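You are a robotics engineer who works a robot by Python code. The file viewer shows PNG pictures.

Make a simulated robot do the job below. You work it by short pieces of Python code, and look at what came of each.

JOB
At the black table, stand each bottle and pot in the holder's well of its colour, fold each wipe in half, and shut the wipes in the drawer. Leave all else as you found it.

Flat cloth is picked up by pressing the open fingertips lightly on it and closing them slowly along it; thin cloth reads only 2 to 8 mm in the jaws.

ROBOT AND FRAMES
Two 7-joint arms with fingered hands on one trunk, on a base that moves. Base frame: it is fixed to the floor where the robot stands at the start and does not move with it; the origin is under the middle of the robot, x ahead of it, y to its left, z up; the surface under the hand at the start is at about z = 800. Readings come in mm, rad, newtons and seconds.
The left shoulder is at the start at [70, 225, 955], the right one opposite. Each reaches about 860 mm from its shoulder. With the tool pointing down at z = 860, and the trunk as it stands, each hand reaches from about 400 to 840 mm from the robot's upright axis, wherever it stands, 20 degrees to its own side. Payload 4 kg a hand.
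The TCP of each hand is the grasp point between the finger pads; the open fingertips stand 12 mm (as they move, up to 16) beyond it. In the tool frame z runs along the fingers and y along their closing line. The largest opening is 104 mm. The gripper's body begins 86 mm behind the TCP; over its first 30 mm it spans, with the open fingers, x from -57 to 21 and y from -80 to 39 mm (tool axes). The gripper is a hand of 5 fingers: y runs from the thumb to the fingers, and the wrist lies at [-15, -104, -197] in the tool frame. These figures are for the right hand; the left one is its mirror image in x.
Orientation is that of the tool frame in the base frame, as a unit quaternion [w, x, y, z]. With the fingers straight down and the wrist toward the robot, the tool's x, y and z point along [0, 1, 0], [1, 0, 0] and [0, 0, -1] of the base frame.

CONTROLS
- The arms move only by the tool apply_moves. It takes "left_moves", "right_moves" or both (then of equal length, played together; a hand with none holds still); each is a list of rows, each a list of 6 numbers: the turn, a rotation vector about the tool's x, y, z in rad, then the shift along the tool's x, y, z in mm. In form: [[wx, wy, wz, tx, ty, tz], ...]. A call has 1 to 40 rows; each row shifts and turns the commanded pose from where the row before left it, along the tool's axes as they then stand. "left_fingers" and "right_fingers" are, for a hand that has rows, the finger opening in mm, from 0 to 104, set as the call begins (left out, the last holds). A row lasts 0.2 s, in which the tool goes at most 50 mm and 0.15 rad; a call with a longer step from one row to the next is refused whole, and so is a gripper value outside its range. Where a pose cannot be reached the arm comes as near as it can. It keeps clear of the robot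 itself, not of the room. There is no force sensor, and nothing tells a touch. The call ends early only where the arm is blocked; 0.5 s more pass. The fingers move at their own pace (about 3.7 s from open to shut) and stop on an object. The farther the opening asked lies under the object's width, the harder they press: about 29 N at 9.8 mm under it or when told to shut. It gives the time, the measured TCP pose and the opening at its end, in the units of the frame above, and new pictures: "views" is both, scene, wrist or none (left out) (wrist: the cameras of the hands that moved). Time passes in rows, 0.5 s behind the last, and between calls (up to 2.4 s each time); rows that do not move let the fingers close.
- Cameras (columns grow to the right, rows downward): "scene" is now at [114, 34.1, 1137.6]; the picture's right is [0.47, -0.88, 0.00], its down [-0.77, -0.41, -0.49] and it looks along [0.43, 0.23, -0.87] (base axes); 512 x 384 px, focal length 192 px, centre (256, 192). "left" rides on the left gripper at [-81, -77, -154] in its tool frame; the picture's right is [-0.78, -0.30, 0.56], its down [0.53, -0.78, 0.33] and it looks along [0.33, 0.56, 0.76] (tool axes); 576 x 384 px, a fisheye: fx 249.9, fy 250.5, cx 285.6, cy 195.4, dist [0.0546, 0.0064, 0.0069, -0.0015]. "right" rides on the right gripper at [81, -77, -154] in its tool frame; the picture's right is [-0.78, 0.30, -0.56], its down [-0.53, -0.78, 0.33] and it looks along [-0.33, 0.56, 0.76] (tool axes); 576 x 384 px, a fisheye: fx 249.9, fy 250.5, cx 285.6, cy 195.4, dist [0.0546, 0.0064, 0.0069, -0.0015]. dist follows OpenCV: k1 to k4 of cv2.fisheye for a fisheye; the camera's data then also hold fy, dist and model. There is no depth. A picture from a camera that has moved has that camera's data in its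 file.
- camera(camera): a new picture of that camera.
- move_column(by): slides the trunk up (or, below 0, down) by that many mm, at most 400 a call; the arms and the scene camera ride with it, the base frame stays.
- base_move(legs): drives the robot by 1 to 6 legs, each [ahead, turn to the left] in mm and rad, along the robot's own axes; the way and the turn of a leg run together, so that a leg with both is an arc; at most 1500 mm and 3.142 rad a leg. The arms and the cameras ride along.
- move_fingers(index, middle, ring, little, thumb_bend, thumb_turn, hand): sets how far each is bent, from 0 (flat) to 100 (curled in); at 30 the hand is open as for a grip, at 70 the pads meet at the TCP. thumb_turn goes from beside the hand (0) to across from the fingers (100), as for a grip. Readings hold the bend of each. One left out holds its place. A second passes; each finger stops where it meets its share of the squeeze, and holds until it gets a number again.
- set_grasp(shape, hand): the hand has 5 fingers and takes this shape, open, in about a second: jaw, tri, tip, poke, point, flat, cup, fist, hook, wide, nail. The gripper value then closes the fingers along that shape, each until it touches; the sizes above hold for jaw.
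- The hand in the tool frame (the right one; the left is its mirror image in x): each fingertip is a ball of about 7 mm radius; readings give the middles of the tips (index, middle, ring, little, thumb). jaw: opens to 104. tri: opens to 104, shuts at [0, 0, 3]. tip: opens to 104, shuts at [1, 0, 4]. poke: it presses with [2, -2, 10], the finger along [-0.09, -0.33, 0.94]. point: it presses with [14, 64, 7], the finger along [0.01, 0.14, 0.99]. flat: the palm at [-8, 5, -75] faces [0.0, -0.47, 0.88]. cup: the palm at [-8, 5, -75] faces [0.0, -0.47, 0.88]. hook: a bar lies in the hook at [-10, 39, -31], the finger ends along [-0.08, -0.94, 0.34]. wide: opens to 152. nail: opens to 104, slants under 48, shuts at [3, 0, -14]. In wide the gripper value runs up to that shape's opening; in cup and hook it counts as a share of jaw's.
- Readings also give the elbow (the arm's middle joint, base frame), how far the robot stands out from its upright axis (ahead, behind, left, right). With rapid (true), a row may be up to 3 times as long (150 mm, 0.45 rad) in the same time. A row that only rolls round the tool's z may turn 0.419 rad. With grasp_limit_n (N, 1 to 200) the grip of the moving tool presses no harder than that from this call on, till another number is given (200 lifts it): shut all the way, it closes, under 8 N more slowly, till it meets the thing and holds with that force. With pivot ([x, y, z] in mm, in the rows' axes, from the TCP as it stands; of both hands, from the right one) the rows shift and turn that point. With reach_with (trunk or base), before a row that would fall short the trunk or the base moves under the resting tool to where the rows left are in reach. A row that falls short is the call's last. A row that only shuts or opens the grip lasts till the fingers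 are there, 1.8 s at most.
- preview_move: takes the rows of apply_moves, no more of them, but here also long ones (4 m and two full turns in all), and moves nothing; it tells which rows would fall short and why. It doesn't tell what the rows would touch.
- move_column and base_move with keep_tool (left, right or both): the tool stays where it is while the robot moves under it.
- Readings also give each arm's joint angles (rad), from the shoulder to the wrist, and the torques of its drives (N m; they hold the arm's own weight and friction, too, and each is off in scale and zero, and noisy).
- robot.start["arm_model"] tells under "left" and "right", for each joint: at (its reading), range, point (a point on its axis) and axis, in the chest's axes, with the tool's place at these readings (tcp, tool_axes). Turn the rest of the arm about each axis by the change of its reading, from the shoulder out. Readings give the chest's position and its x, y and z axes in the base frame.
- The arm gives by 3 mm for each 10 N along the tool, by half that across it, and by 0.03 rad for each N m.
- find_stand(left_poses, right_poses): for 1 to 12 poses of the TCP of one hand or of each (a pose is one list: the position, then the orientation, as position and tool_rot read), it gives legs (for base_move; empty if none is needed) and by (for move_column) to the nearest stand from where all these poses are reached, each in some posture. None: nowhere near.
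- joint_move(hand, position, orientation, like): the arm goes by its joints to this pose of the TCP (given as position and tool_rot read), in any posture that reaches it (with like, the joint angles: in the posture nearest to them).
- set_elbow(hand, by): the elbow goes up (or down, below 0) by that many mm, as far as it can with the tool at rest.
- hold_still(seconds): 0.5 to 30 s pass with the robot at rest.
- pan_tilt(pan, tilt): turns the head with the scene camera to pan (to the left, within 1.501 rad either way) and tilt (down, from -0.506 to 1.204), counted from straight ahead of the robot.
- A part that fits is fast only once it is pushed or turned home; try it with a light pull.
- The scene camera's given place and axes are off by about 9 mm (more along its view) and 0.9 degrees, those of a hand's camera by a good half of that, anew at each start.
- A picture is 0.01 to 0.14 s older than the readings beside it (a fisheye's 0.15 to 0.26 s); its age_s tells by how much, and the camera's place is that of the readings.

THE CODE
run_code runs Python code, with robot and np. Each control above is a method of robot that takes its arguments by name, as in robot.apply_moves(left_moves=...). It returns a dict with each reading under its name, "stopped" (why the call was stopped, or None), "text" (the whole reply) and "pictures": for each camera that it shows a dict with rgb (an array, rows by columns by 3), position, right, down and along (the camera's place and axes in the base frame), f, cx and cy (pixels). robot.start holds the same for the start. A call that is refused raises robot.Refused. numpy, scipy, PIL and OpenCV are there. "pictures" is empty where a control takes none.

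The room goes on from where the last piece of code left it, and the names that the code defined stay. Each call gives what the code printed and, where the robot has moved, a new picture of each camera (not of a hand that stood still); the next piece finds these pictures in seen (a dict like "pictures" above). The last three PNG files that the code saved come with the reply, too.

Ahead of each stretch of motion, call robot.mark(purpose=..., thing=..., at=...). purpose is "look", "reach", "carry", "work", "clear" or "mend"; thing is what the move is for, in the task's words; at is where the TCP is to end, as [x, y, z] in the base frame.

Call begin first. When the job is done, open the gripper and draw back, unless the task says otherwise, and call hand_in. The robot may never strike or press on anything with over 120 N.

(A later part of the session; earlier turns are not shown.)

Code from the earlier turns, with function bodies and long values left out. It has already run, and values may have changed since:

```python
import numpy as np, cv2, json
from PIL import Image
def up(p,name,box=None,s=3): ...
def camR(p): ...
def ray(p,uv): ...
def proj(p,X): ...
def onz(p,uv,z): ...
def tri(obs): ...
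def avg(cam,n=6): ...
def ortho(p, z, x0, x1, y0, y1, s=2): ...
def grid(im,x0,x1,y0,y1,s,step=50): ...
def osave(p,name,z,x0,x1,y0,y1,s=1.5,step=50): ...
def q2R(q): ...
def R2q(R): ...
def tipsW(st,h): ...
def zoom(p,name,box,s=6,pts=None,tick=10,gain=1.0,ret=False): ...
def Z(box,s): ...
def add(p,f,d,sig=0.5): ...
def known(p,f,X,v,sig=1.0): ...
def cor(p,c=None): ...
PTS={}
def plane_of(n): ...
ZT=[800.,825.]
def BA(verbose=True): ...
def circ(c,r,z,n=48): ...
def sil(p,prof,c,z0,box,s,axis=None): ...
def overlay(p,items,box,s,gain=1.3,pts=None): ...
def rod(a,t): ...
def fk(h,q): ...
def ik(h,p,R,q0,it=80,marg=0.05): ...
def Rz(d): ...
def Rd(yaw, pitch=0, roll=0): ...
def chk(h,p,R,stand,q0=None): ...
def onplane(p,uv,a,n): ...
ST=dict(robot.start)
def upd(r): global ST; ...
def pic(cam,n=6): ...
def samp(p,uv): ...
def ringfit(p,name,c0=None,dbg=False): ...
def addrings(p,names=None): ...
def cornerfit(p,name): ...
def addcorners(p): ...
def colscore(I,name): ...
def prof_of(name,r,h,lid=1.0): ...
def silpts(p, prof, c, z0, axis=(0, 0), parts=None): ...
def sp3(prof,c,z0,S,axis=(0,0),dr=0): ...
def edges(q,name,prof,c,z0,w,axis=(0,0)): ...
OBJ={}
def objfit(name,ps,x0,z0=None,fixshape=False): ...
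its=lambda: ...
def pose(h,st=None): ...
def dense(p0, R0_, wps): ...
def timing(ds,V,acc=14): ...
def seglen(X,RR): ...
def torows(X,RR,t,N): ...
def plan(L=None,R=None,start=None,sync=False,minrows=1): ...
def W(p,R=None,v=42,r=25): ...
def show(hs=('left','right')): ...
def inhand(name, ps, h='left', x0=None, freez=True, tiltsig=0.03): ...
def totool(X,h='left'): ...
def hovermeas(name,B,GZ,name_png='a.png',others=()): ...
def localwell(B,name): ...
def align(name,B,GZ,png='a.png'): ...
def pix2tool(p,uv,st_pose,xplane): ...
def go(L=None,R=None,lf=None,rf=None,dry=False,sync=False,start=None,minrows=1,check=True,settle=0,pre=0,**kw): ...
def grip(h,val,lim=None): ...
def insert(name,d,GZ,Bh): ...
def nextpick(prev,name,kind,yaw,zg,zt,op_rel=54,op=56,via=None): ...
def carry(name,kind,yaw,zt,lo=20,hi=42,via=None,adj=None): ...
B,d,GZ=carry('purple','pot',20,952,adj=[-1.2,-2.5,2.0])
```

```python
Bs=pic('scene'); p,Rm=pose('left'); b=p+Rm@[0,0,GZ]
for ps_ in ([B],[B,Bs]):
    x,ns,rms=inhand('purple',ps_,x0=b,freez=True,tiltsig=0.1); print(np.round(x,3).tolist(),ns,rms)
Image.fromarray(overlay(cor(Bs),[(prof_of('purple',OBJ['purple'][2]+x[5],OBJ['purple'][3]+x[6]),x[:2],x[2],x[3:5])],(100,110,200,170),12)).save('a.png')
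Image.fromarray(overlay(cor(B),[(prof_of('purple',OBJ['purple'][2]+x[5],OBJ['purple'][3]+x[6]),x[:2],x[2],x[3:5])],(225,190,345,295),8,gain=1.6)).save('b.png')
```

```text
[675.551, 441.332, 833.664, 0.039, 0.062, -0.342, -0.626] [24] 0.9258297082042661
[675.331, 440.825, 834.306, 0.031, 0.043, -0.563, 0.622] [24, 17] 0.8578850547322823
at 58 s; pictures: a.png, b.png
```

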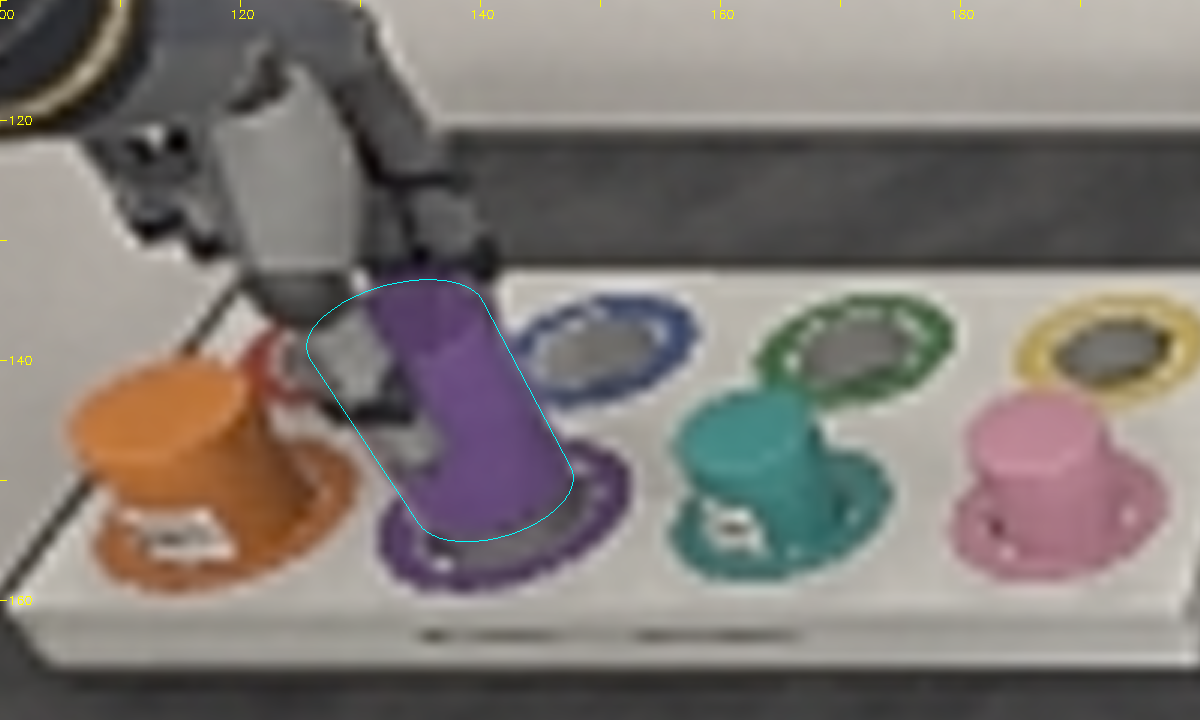

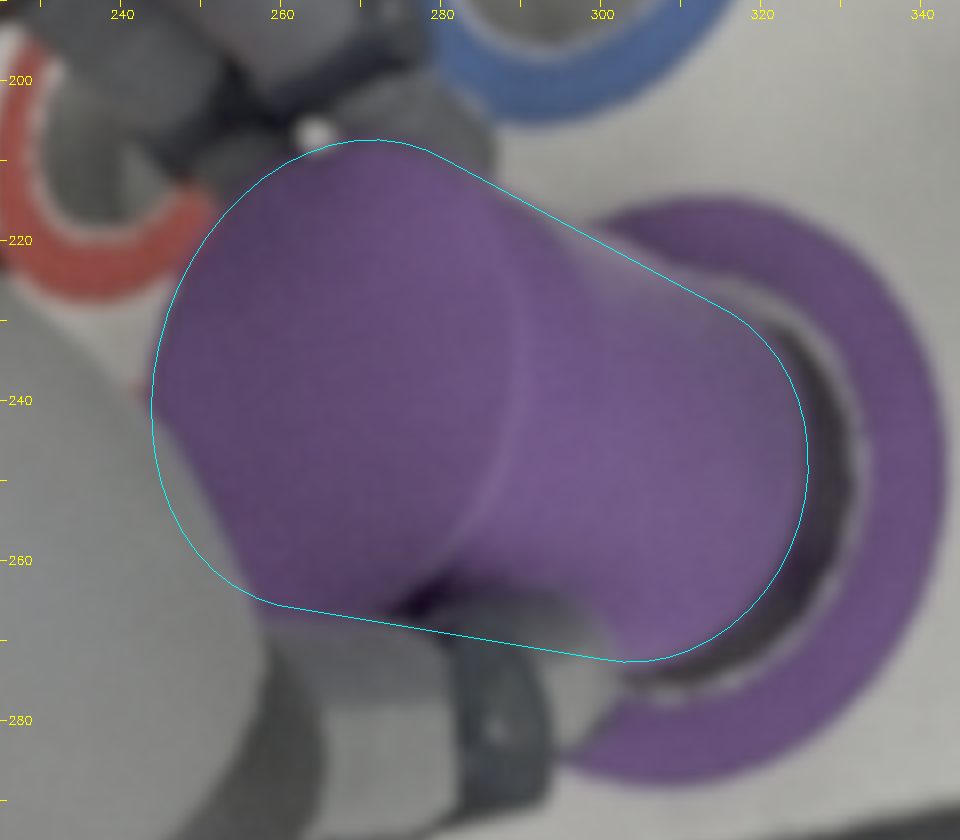

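```python
B=insert('purple',np.array([-0.4,-0.6]),GZ,B)
```

```text
left [676.9 441.6 849.6] yaw/pitch/roll [19.8 -0.1  0.1] open 35.6 elbow [287.0, 510.0, 1127.0] q [0.49, 1.83, -0.73, 1.84, 1.2, -0.86, 0.98]
t 59.5 base [91.7, -3.1, -0.279] chest z 1055.2
z err 0.2 mask change 13 of 1472 [[-9.0, 22.9, 4.3], [8.2, 22.3, 3.7], [25.3, -5.0, -65.5], [37.0, -4.7, -70.7], [0.4, -29.2, 2.5]]
holder [0.22, 0.28, 0.08, 0.01] ['blue', 'green', 'yellow', 'pink', 'teal']
at 60 s; pictures: scene, left, a.png
```

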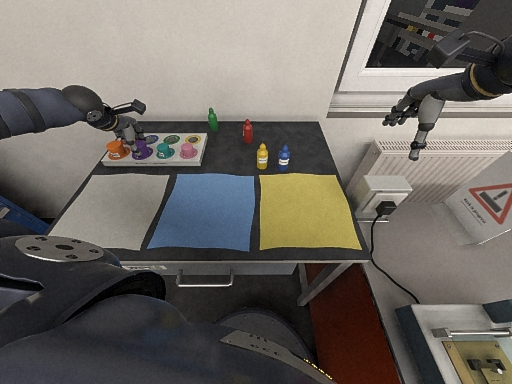

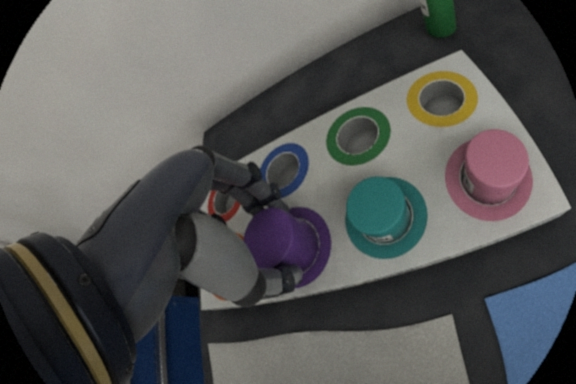

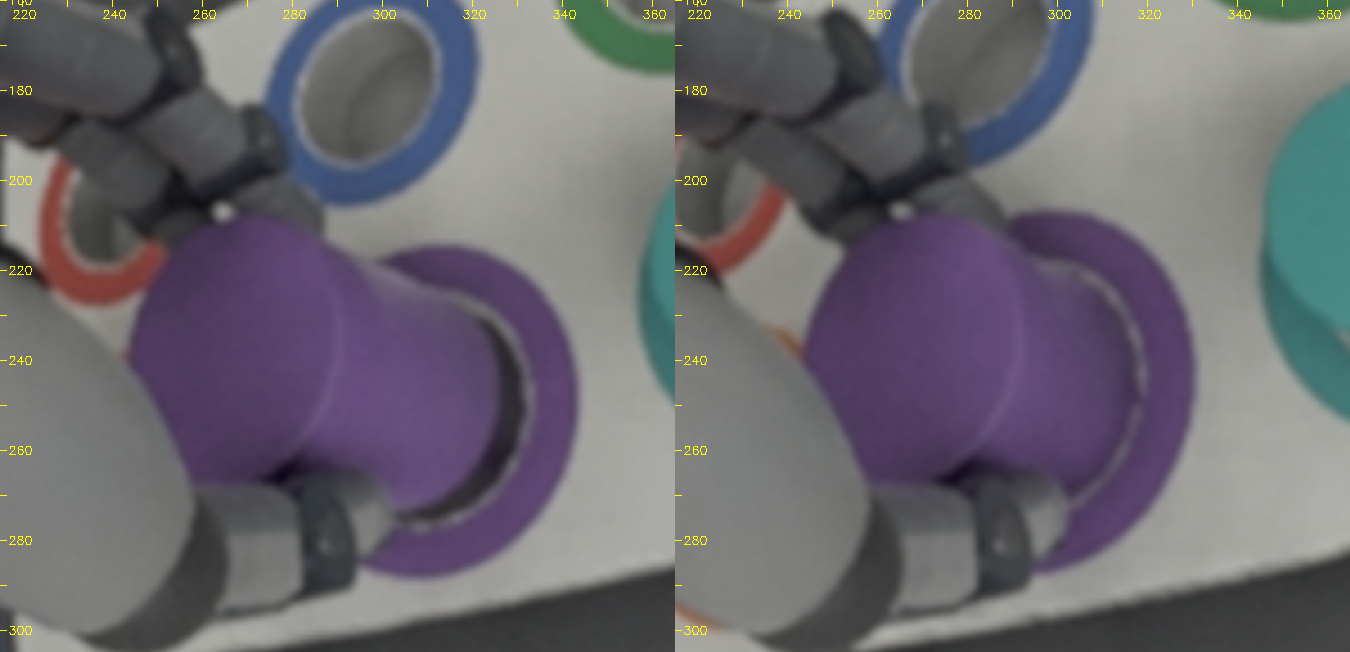

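```python
B=nextpick('purple pot','yellow','bottle',-12,852,926,58,54)
```

```text
left open 57.8 [48.0, 48.0, 97.0, 97.0, 47.0, 100.0] [[-8.7, 35.6, 4.1], [7.6, 36.6, 4.1], [24.3, -7.2, -57.6], [37.3, -8.6, -62.0], [-0.1, -36.7, 3.1]] t 61.0
left [693.7  33.7 852.4] yaw/pitch/roll [-11.9   0.1  -0.1] open 53.3 elbow [485.0, 325.0, 909.0] q [0.94, 0.69, -0.75, 1.94, 0.67, -1.67, 0.86]
t 64.8 base [91.7, -3.1, -0.279] chest z 1053.7
[693.5  34.2  17.   91. ] [692.1  34.5  16.9  91. ] [30] 0.31551539497963366 tool [ 0.5 -1.8 52.4]
at 65 s; pictures: scene, left, a.png
```

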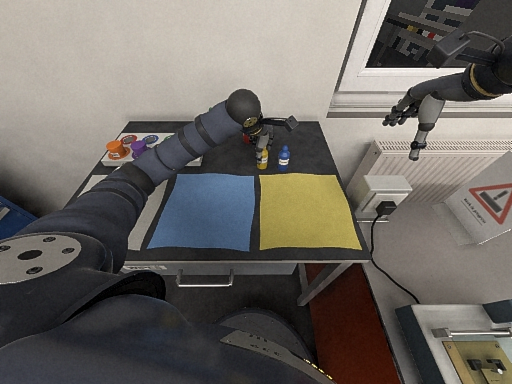

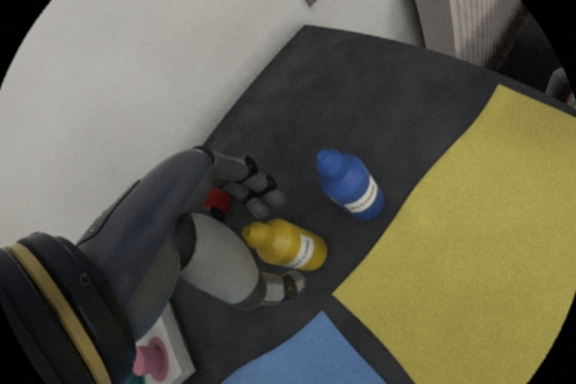

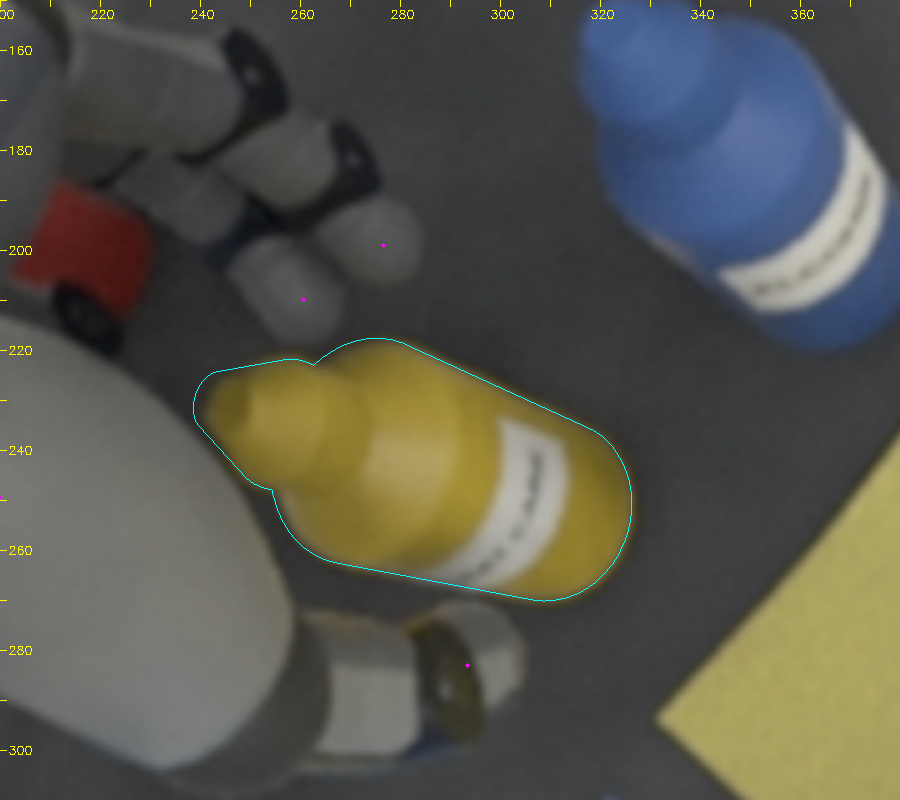

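```python
OBJ['yellow'][3]=89.5; OBJ['yellow'][2]=16.5
B,d,GZ=carry('yellow','bottle',15,930,adj=[0.4,-1.5,0.5])
```

```text
left [692.2  34.2 852.3] yaw/pitch/roll [-11.9   0.1  -0.2] open 26.8 elbow [485.0, 326.0, 909.0] q [0.93, 0.69, -0.75, 1.94, 0.67, -1.67, 0.86]
t 66.3 base [91.7, -3.1, -0.279] chest z 1053.9
[[-9.6, 18.7, 3.8], [8.4, 18.2, 3.9], [24.4, -6.8, -56.1], [35.5, -7.6, -61.7], [-0.2, -23.5, 2.5]]
left [771.2 296.7 887.4] yaw/pitch/roll [15.  -0.  -0.2] open 25.9 elbow [425.0, 434.0, 958.0] q [0.83, 1.08, -0.47, 1.68, 0.78, -1.56, 0.78]
t 69.3 base [91.7, -3.1, -0.279] chest z 1054.5
[[-9.6, 18.7, 3.8], [8.4, 18.2, 3.9], [25.2, -4.9, -65.7], [36.8, -5.6, -69.7], [0.1, -22.8, 2.5]]
held [772.09, 298.6, 835.07, 0.01, -0.01, 0.74, 0.17] [21] 0.52 tool [ 1.7  1.4 52.3]
well local [769.9 294.7 826.6] [-0.88, -1.45, -1.28, -0.07] ['red', 'blue', 'yellow', 'teal'] MOVE [-2.2 -3.9]
at 69 s; pictures: scene, left, a.png
```

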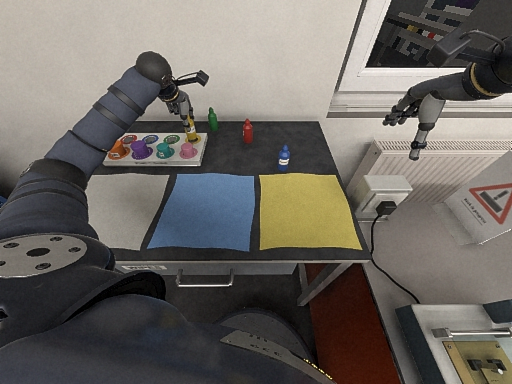

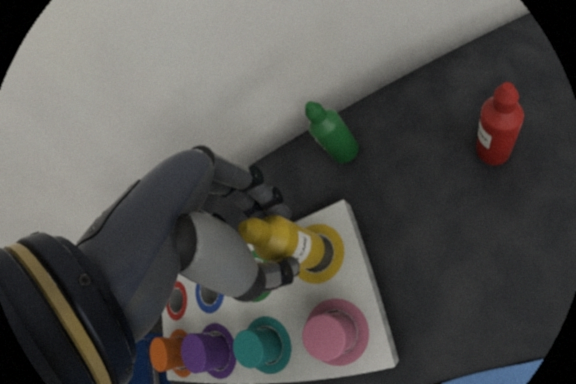

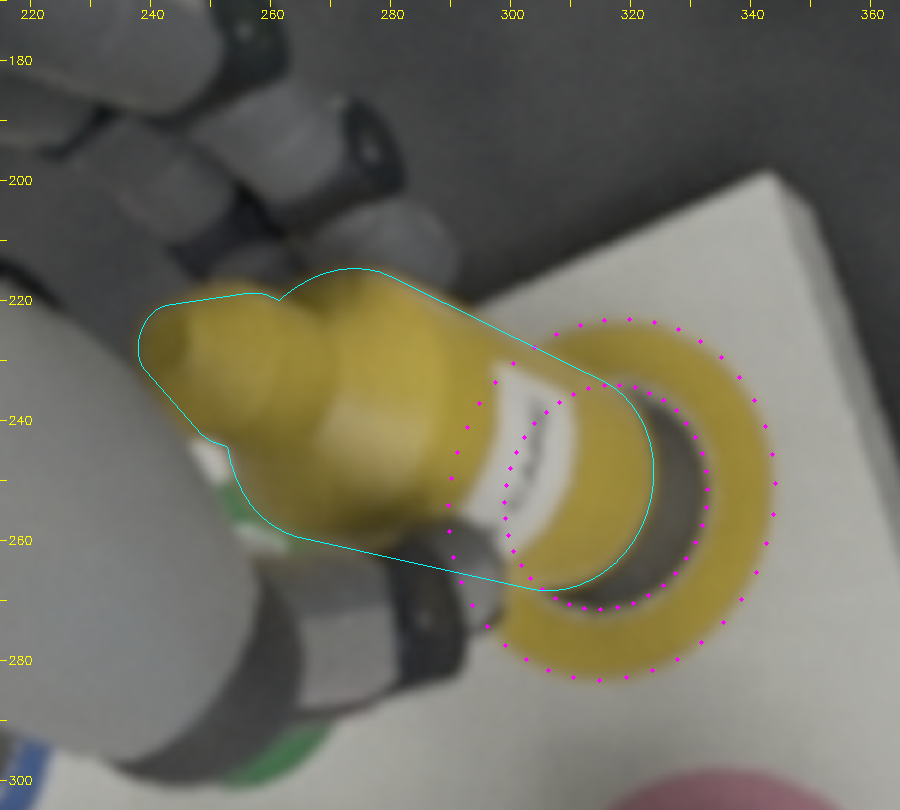

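```python
upd(robot.hold_still(seconds=0.5)); show(['left'])
B=pic('left'); d,w,x=align('yellow',B,GZ)
print(objfit('green',[B],OBJ['green'],fixshape=True)[0],OBJ['green'],objfit('red',[B],OBJ['red'],fixshape=True)[0],OBJ['red'])
```

```text
left [771.1 296.8 887.6] yaw/pitch/roll [15. -0.  0.] open 25.9 elbow [425.0, 434.0, 959.0] q [0.83, 1.08, -0.47, 1.68, 0.78, -1.57, 0.78]
t 69.8 base [91.7, -3.1, -0.279] chest z 1054.5
held [771.95, 298.63, 835.27, 0.01, -0.01, 0.64, 0.29] [21] 0.57 tool [ 1.5  1.3 52.3]
well local [771.  296.4 828.3] [0.16, 0.31, 0.41, -0.01] ['red', 'blue', 'yellow', 'pink', 'teal'] MOVE [-1.  -2.2]
[888.7 252.1  16.5  87.1] [888.1 251.7  15.8  87.1] [826.7 101.4  17.   90.4] [826.5 102.3  16.3  90.4]
at 70 s; pictures: scene, a.png
```

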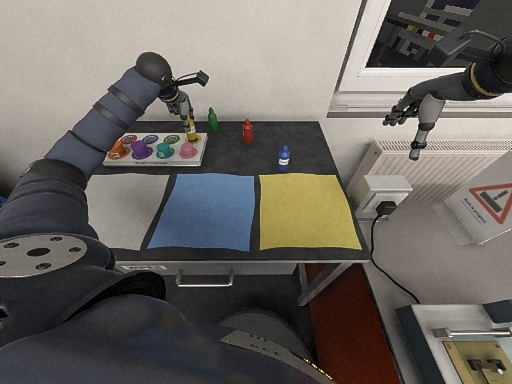

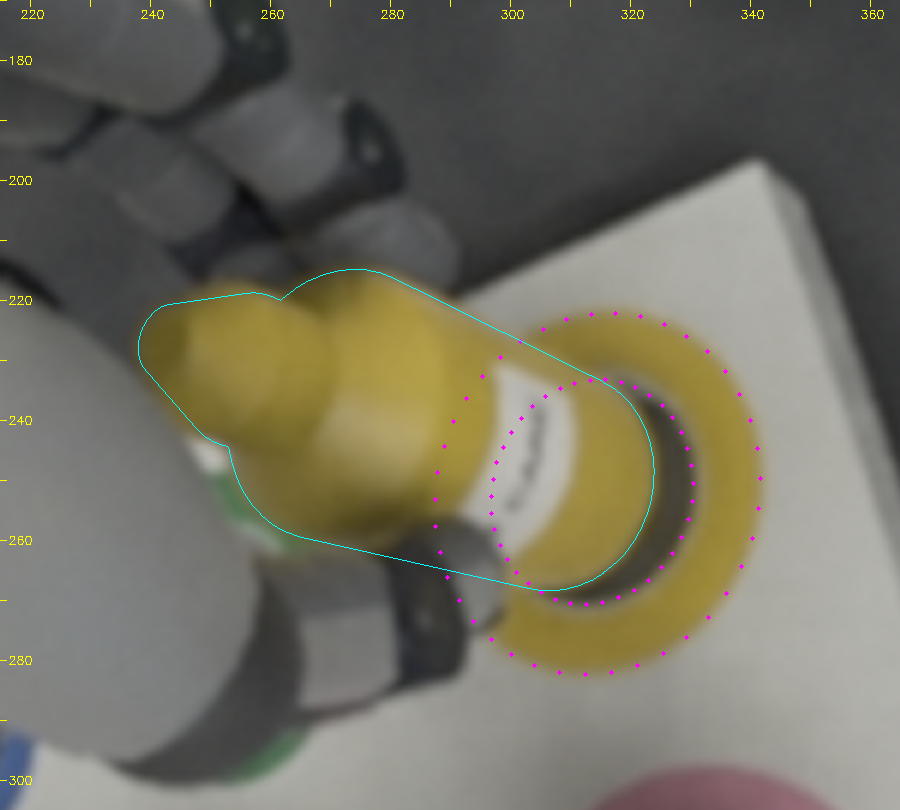

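```python
B=insert('yellow',np.array([-0.7,-1.7]),GZ,B)
```

```text
left [770.9 294.8 860.2] yaw/pitch/roll [15. -0.  0.] open 25.9 elbow [418.0, 438.0, 954.0] q [0.78, 1.1, -0.5, 1.68, 0.78, -1.5, 0.82]
t 70.8 base [91.7, -3.1, -0.279] chest z 1054.6
z err 0.2 mask change 184 of 657 [[-9.6, 18.7, 3.8], [8.4, 18.2, 3.9], [25.2, -4.9, -65.7], [36.8, -5.6, -69.7], [0.1, -22.8, 2.5]]
holder [-0.23, -2.9, -0.64, 0.07] ['blue']
at 71 s; pictures: scene, left, a.png
```

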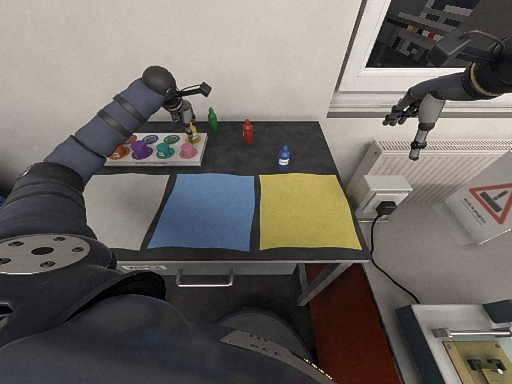

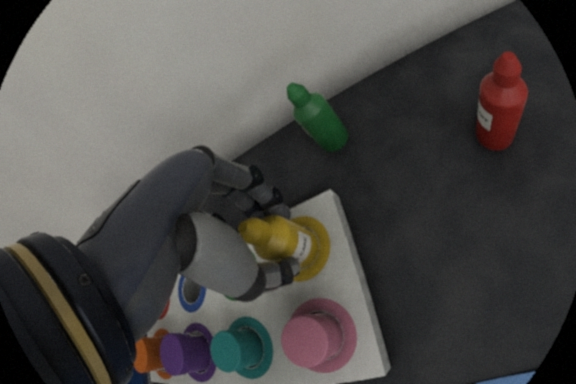

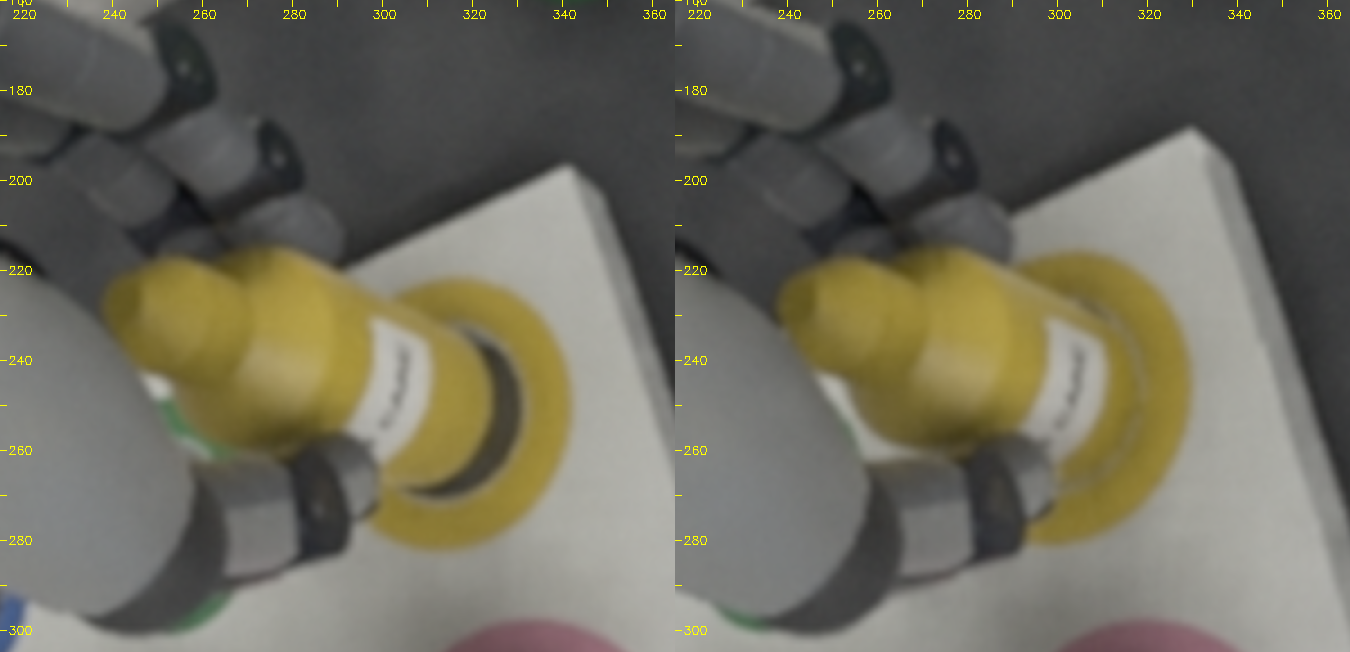

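```python
def nextpick(prev,name,kind,yaw,zg,zt,op_rel=54,op=56,via=None):
    p0,R_=pose('left')
    robot.mark(purpose='clear',thing=prev,at=[p0[0],p0[1],zt])
    c=OBJ[name][:2]
    wp=[W([p0[0],p0[1],zt],R_,v=30,r=25)]+(via or [])+[W([c[0],c[1],zt],Rd(yaw),r=30),W([c[0],c[1],zg],Rd(yaw),v=22)]
    t=robot.preview_move(left_moves=plan(wp)['left'][0])['text']; assert t.startswith('every row is in reach'),t
    grip('left',op_rel)
    robot.mark(purpose='reach',thing=name+' '+kind,at=[c[0],c[1],zg])
    go(L=wp,settle=2,lf=op if op!=op_rel else None)
    B=pic('left'); x,ns,rms=objfit(name,[B],OBJ[name],fixshape=True); off=totool([x[0],x[1],ZT[0]]); print(OBJ[name],x,ns,rms,'tool',off)
    Image.fromarray(overlay(cor(B),[(prof_of(name,x[2],x[3]),x[:2],ZT[0])],(200,150,380,310),5,pts=proj(cor(B),tipsW(ST,'left')))).save('a.png')
    return B,off
def carry(name,kind,yaw,zt,lo=20,hi=42,via=None,adj=None):
    if adj is None: grip('left',0,12)
    else:
        upd(robot.apply_moves(left_moves=[[0,0,0]+[float(a) for a in adj]]+[[0]*6]*4,left_fingers=0,grasp_limit_n=12)); show(['left']); print(ST['left_fingertips'])
    assert lo<ST['left_opening']<hi
    p0,R_=pose('left'); GZ=p0[2]-ZT[0]; w=PTS['W'+name][:2]-(Rz(yaw)@[0.6,0.9,0])[:2]
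    robot.mark(purpose='carry',thing=name+' '+kind,at=[w[0],w[1],807.7+GZ])
    go(L=[W([p0[0],p0[1],zt],R_,v=32,r=30)]+(via or [])+[W([w[0],w[1],zt],Rd(yaw),r=22),W([w[0],w[1],828+GZ+7],Rd(yaw),v=22)],settle=2)
    print(ST['left_fingertips'])
    B=pic('left'); d,w,x=align(name,B,GZ)
    return B,d,GZ
for n in ('green','red','blue'): OBJ[n][2]=16.4; OBJ[n][3]=89.5
B,off=nextpick('yellow bottle','green','bottle',53,852,930,50,50)
```

```text
left open 49.5 [51.0, 51.0, 96.0, 96.0, 51.0, 100.0] [[-8.2, 31.9, 4.5], [8.5, 31.6, 3.7], [25.4, -6.8, -56.5], [35.9, -7.7, -61.7], [-0.8, -32.9, 3.0]] t 72.5
left [887.4 251.4 851.1] yaw/pitch/roll [53.   0.2  0.2] open 49.5 elbow [528.0, 275.0, 971.0] q [1.22, 0.55, -0.7, 0.9, 0.26, -1.65, 1.19]
t 75.6 base [91.7, -3.1, -0.279] chest z 1054.6
[888.1 251.7  16.4  89.5] [886.9 252.9  17.1  89.5] [30] 0.6549220930693366 tool [ 1.2  0.8 51.1]
at 76 s; pictures: scene, left, a.png
```

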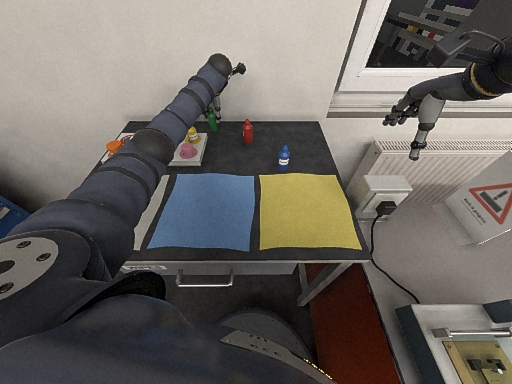

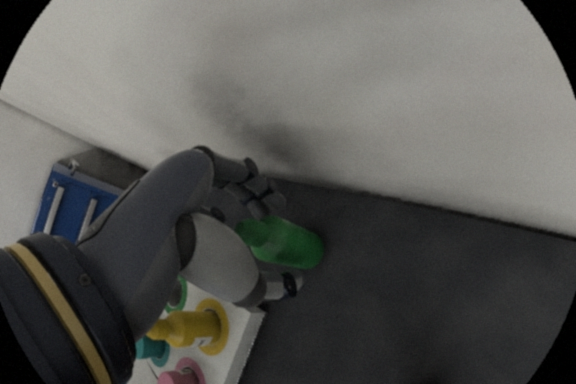

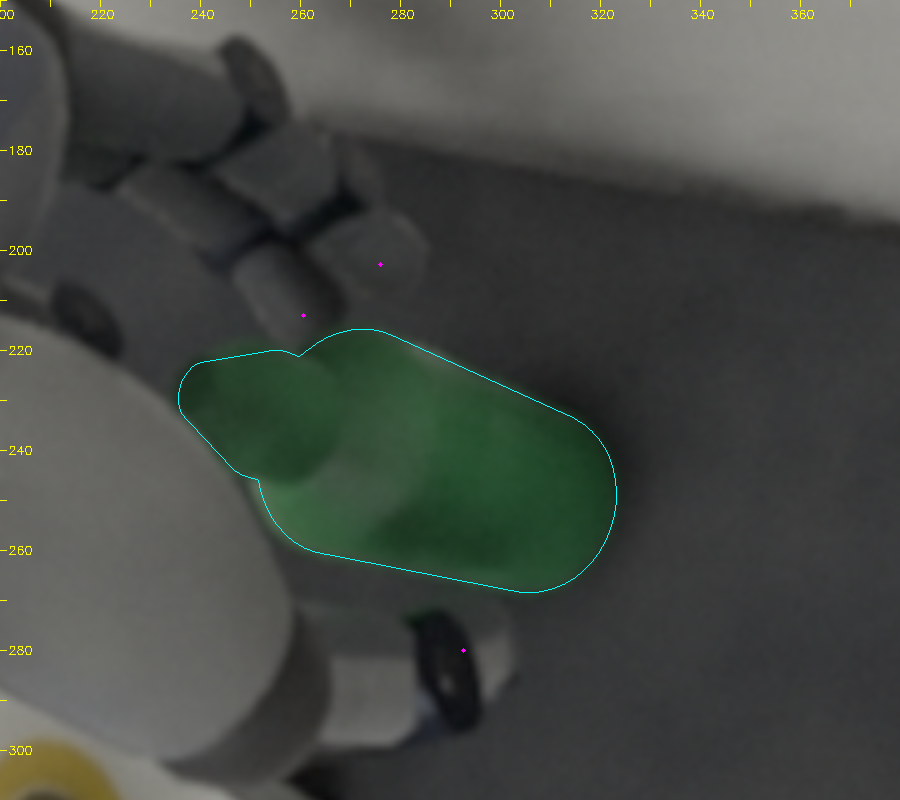

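```python
B,d,GZ=carry('green','bottle',25,935)
```

```text
left open 27.4 [60.0, 60.0, 99.0, 99.0, 59.0, 100.0] [[-9.0, 19.8, 3.5], [9.1, 20.9, 3.5], [24.8, -7.0, -60.4], [36.0, -8.5, -66.4], [-0.2, -21.0, 3.0]] t 77.3
left [761.2 373.4 886.2] yaw/pitch/roll [25.   0.2 -0. ] open 27.5 elbow [394.0, 464.0, 979.0] q [0.74, 1.23, -0.42, 1.64, 0.82, -1.52, 0.85]
t 80.1 base [91.6, -3.1, -0.279] chest z 1053.9
[[-7.9, 18.9, 3.9], [9.1, 19.9, 3.5], [25.4, -3.6, -64.8], [37.0, -6.4, -70.1], [-1.1, -21.0, 3.0]]
held [761.75, 374.35, 835.27, 0.0, 0.02, 0.23, 0.7] [20] 0.73 tool [ 0.7  0.8 50.9]
well local [761.  373.6 828.4] [0.17, 0.18, 0.57, -0.04] ['yellow', 'pink', 'teal'] MOVE [-0.8 -0.8]
at 80 s; pictures: scene, left, a.png
```

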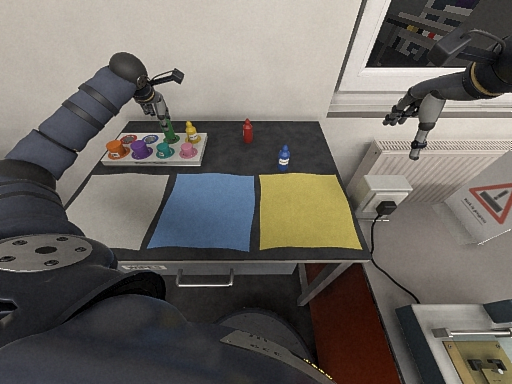

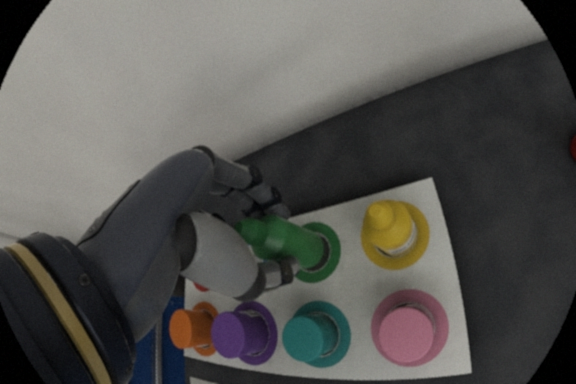

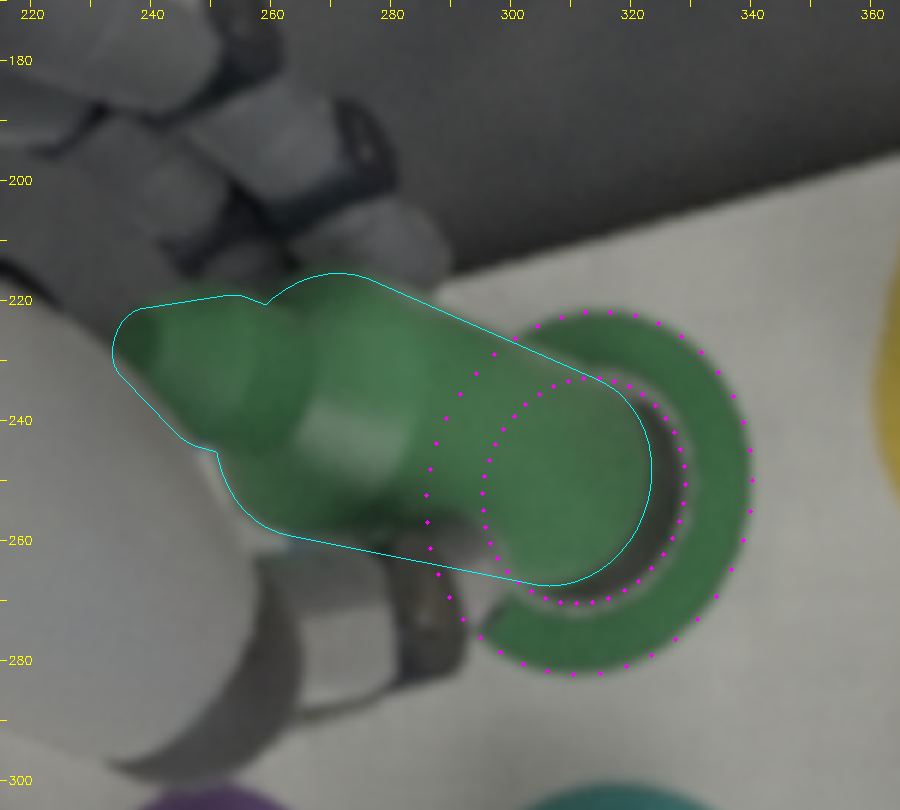

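```python
B=insert('green',d,GZ,B)
```

```text
left [760.6 372.  858.7] yaw/pitch/roll [25.   0.2 -0. ] open 26.8 elbow [387.0, 467.0, 974.0] q [0.67, 1.23, -0.42, 1.65, 0.81, -1.45, 0.89]
t 81.2 base [91.7, -3.1, -0.279] chest z 1053.9
z err 0.1 mask change 152 of 435 [[-7.9, 18.9, 3.9], [9.1, 19.9, 3.5], [25.4, -3.6, -64.8], [37.0, -6.4, -70.1], [-0.3, -22.7, 2.4]]
holder [0.25, -0.14, -0.7, 0.04] ['yellow', 'pink']
at 81 s; pictures: scene, left, a.png
```

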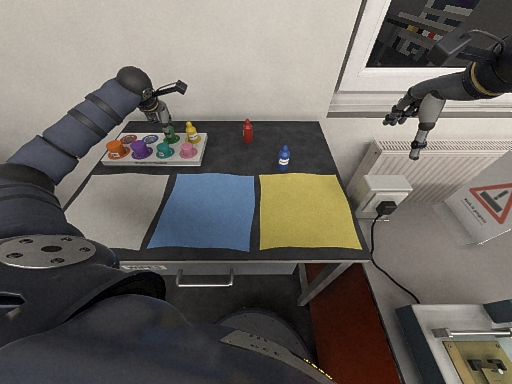

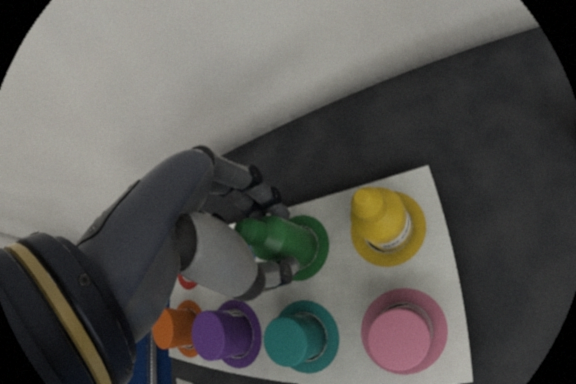

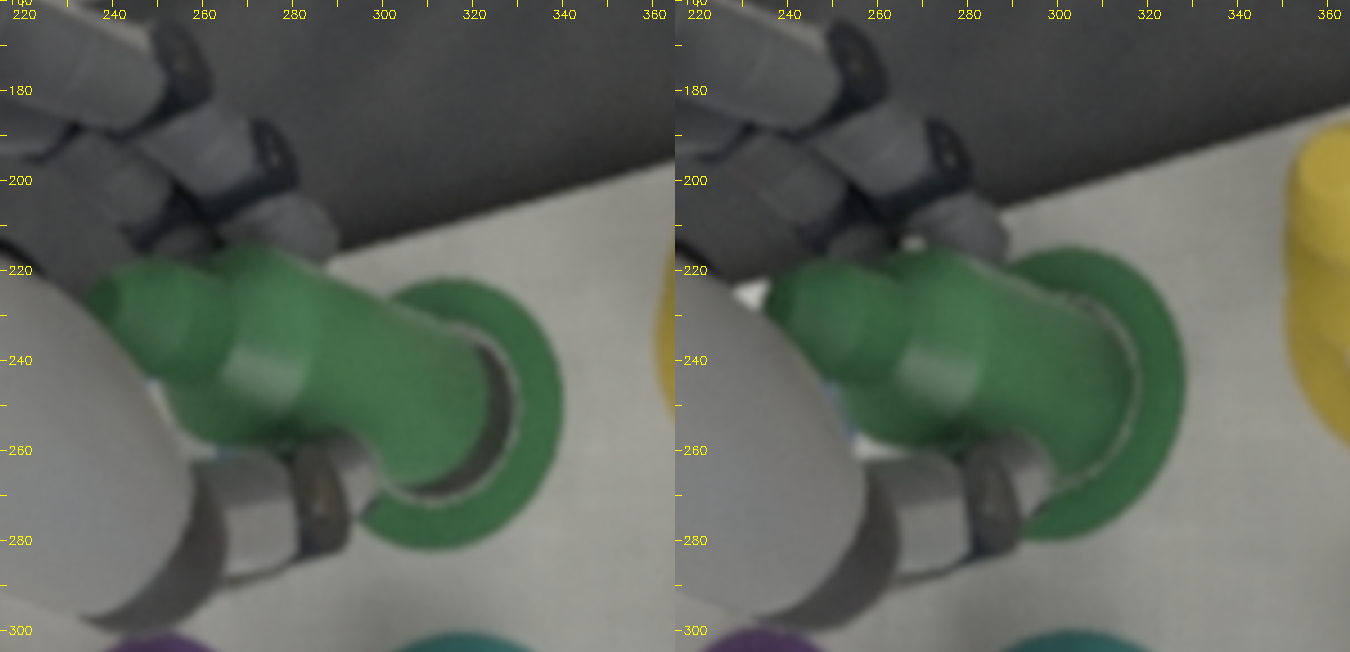

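```python
OBJ['blue'][0]-=1.0
B,off=nextpick('green bottle','blue','bottle',-18,852,935,52,52)
```

```text
left open 51.8 [50.0, 50.0, 95.0, 97.0, 50.0, 100.0] [[-8.9, 33.0, 3.8], [8.1, 32.7, 3.3], [25.5, -6.9, -56.0], [35.8, -9.5, -63.3], [0.0, -34.0, 2.8]] t 82.8
left [692.7 -35.  852.2] yaw/pitch/roll [-18.   -0.2  -0. ] open 51.8 elbow [505.0, 272.0, 909.0] q [1.0, 0.53, -0.83, 1.83, 0.64, -1.66, 0.82]
t 86.9 base [91.7, -3.1, -0.279] chest z 1055.2
[693.2 -35.1  16.4  89.5] [694.5 -33.9  16.8  89.5] [29] 0.5093196692403915 tool [ 1.6  1.6 52.2]
at 87 s; pictures: scene, left, a.png
```

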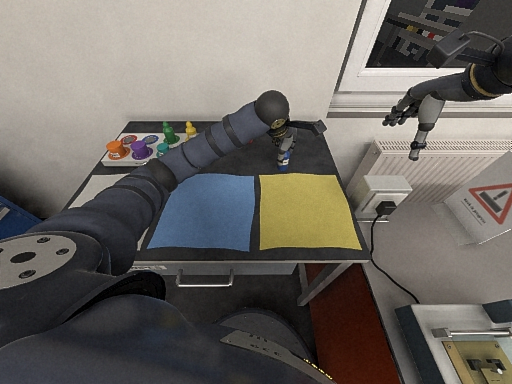

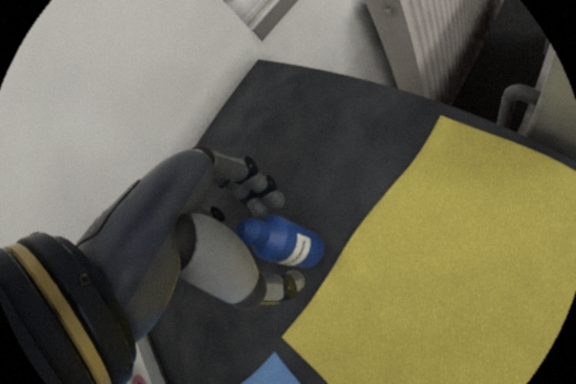

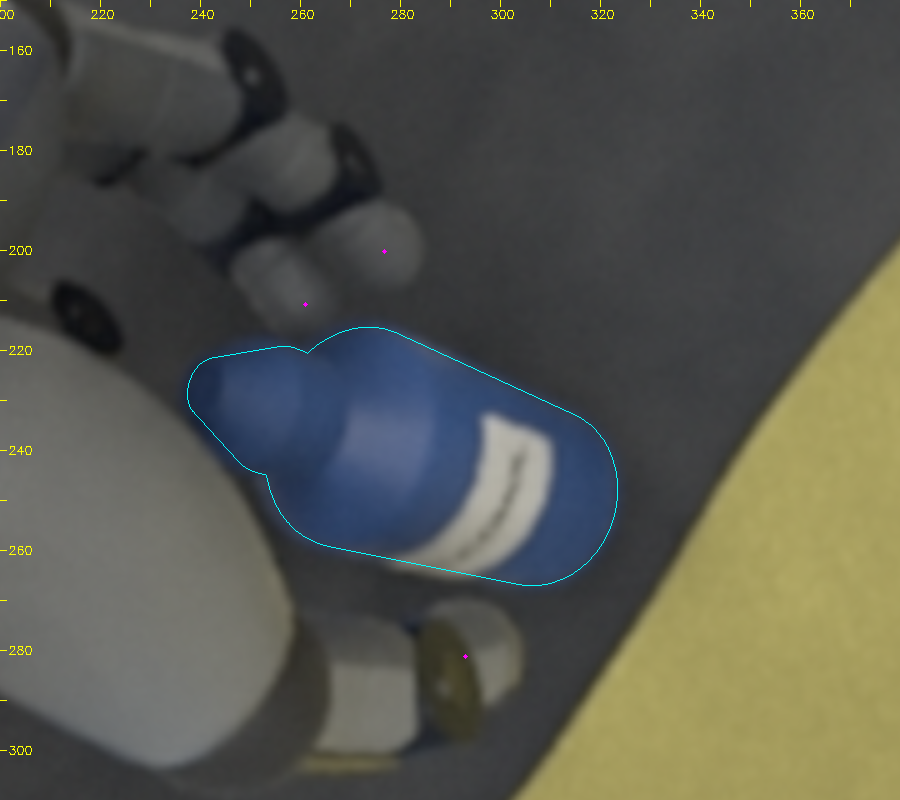

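```python
B,d,GZ=carry('blue','bottle',27,968)
```

```text
left open 25.9 [60.0, 60.0, 96.0, 97.0, 59.0, 100.0] [[-9.0, 19.2, 4.1], [9.0, 20.4, 4.1], [25.5, -6.9, -56.0], [36.0, -8.2, -63.1], [0.3, -22.4, 2.8]] t 88.4
left [751.5 450.2 887.3] yaw/pitch/roll [26.8  0.   0.4] open 26.3 elbow [357.0, 493.0, 1028.0] q [0.78, 1.44, -0.59, 1.54, 1.0, -1.31, 0.81]
t 93.2 base [91.6, -3.1, -0.279] chest z 1055.1
[[-9.0, 19.2, 4.1], [9.0, 20.4, 4.1], [25.2, -4.4, -65.5], [36.7, -5.1, -70.6], [1.0, -22.0, 3.0]]
held [751.51, 452.15, 835.07, 0.01, 0.02, 0.13, 0.31] [22] 0.28 tool [ 1.4  0.9 52.2]
well local [750.8 451.  828.3] [-0.03, 0.18, 0.55, 0.03] ['green', 'yellow', 'teal'] MOVE [-0.7 -1.2]
at 93 s; pictures: scene, left, a.png
```

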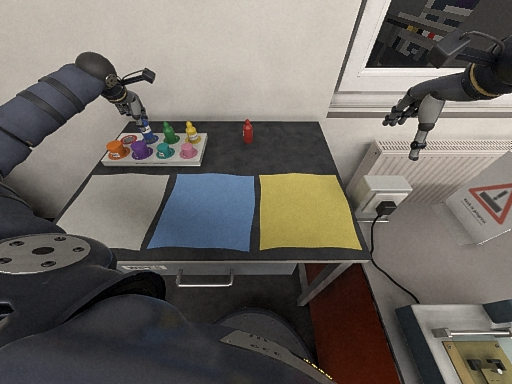

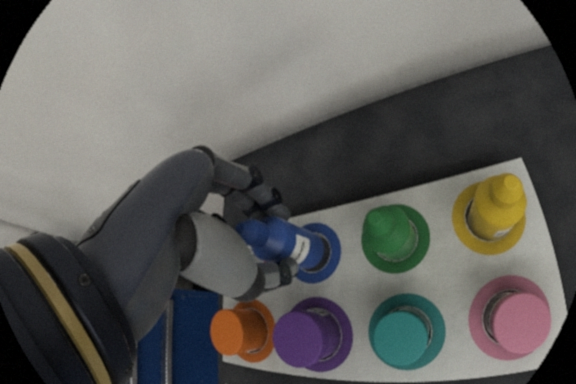

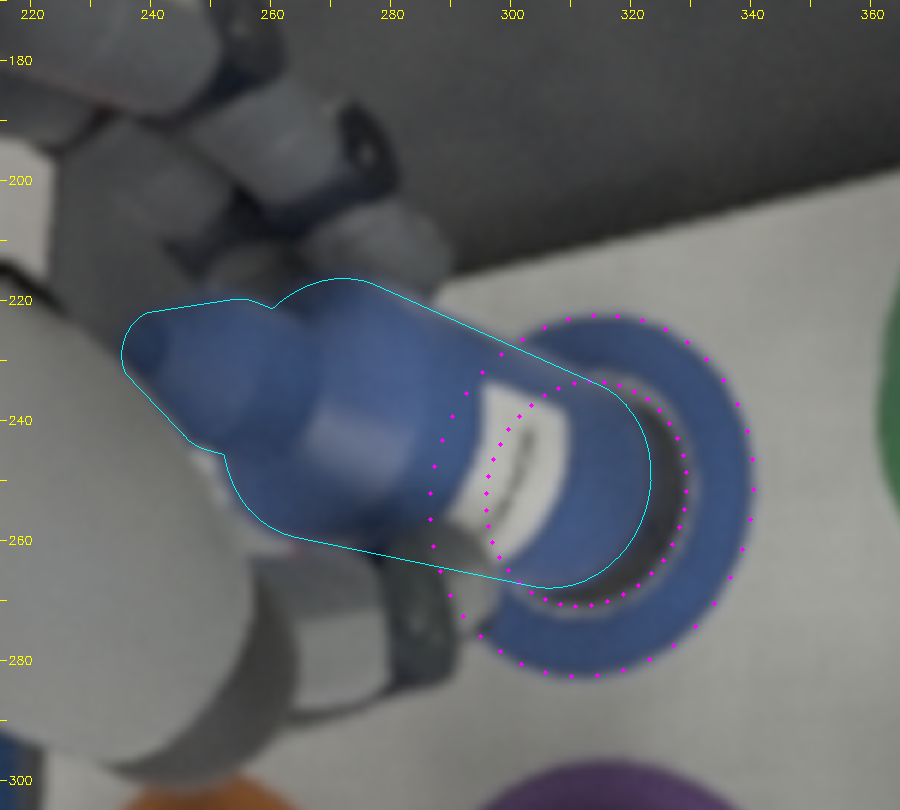

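```python
B=insert('blue',d*0.9,GZ,B)
```

```text
left [751.1 448.5 860. ] yaw/pitch/roll [26.8 -0.2 -0.1] open 26.3 elbow [353.0, 495.0, 1027.0] q [0.72, 1.45, -0.61, 1.55, 1.0, -1.23, 0.85]
t 94.8 base [91.7, -3.1, -0.279] chest z 1055.1
z err 0.1 mask change 232 of 527 [[-9.0, 19.2, 4.1], [9.0, 20.4, 4.1], [25.2, -4.4, -65.5], [36.7, -5.1, -70.6], [-0.1, -22.2, 3.0]]
holder [0.09, 0.12, 0.81, -0.04] ['green', 'yellow', 'pink', 'teal']
at 95 s; pictures: scene, left, a.png
```

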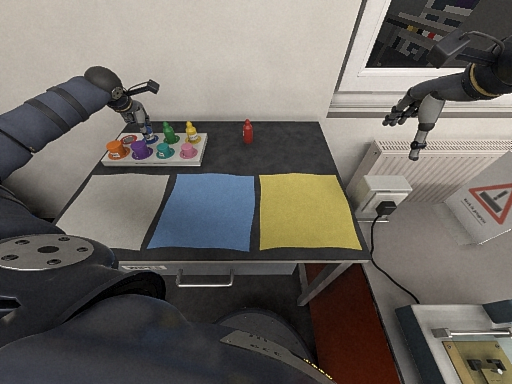

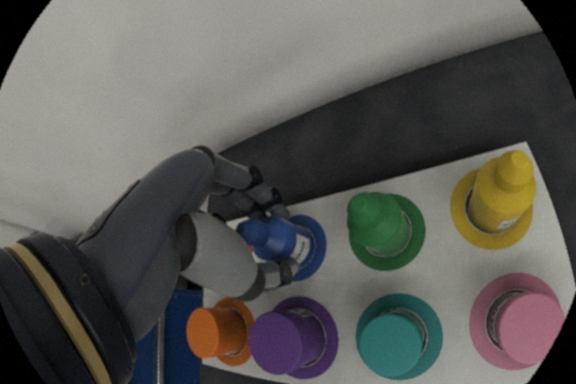

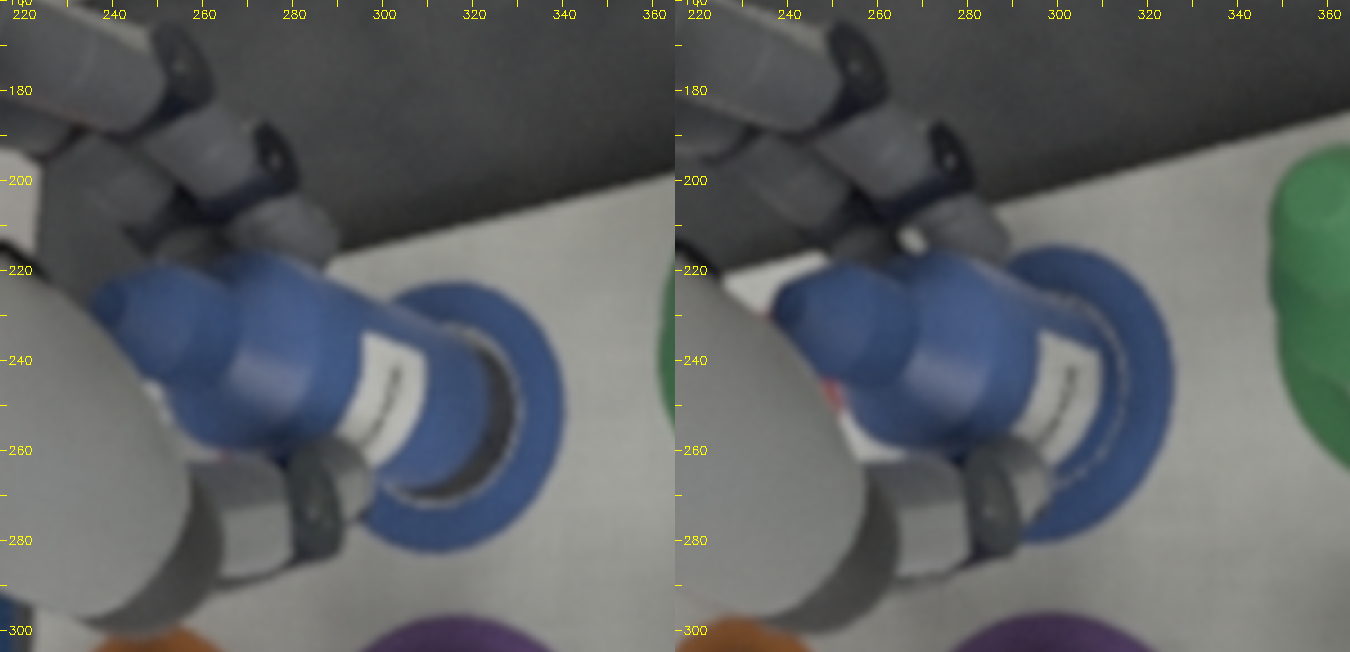

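```python
B,off=nextpick('blue bottle','red','bottle',-3,852,935,52,52)
```

```text
left open 52.0 [50.0, 50.0, 96.0, 96.0, 50.0, 100.0] [[-9.1, 32.7, 4.2], [9.1, 33.5, 4.2], [25.5, -7.4, -55.2], [36.3, -9.3, -62.3], [1.7, -34.9, 3.3]] t 96.5
left [826.7 102.6 850.6] yaw/pitch/roll [-2.8  0.4  0.4] open 52.0 elbow [504.0, 319.0, 946.0] q [1.09, 0.69, -0.8, 1.44, 0.68, -1.44, 0.7]
t 100.5 base [91.7, -3.1, -0.279] chest z 1055.6
[826.5 102.3  16.4  89.5] [826.8 103.7  17.   89.5] [34] 0.5472613442054318 tool [ 0.8 -0.3 50.6]
at 101 s; pictures: scene, left, a.png
```

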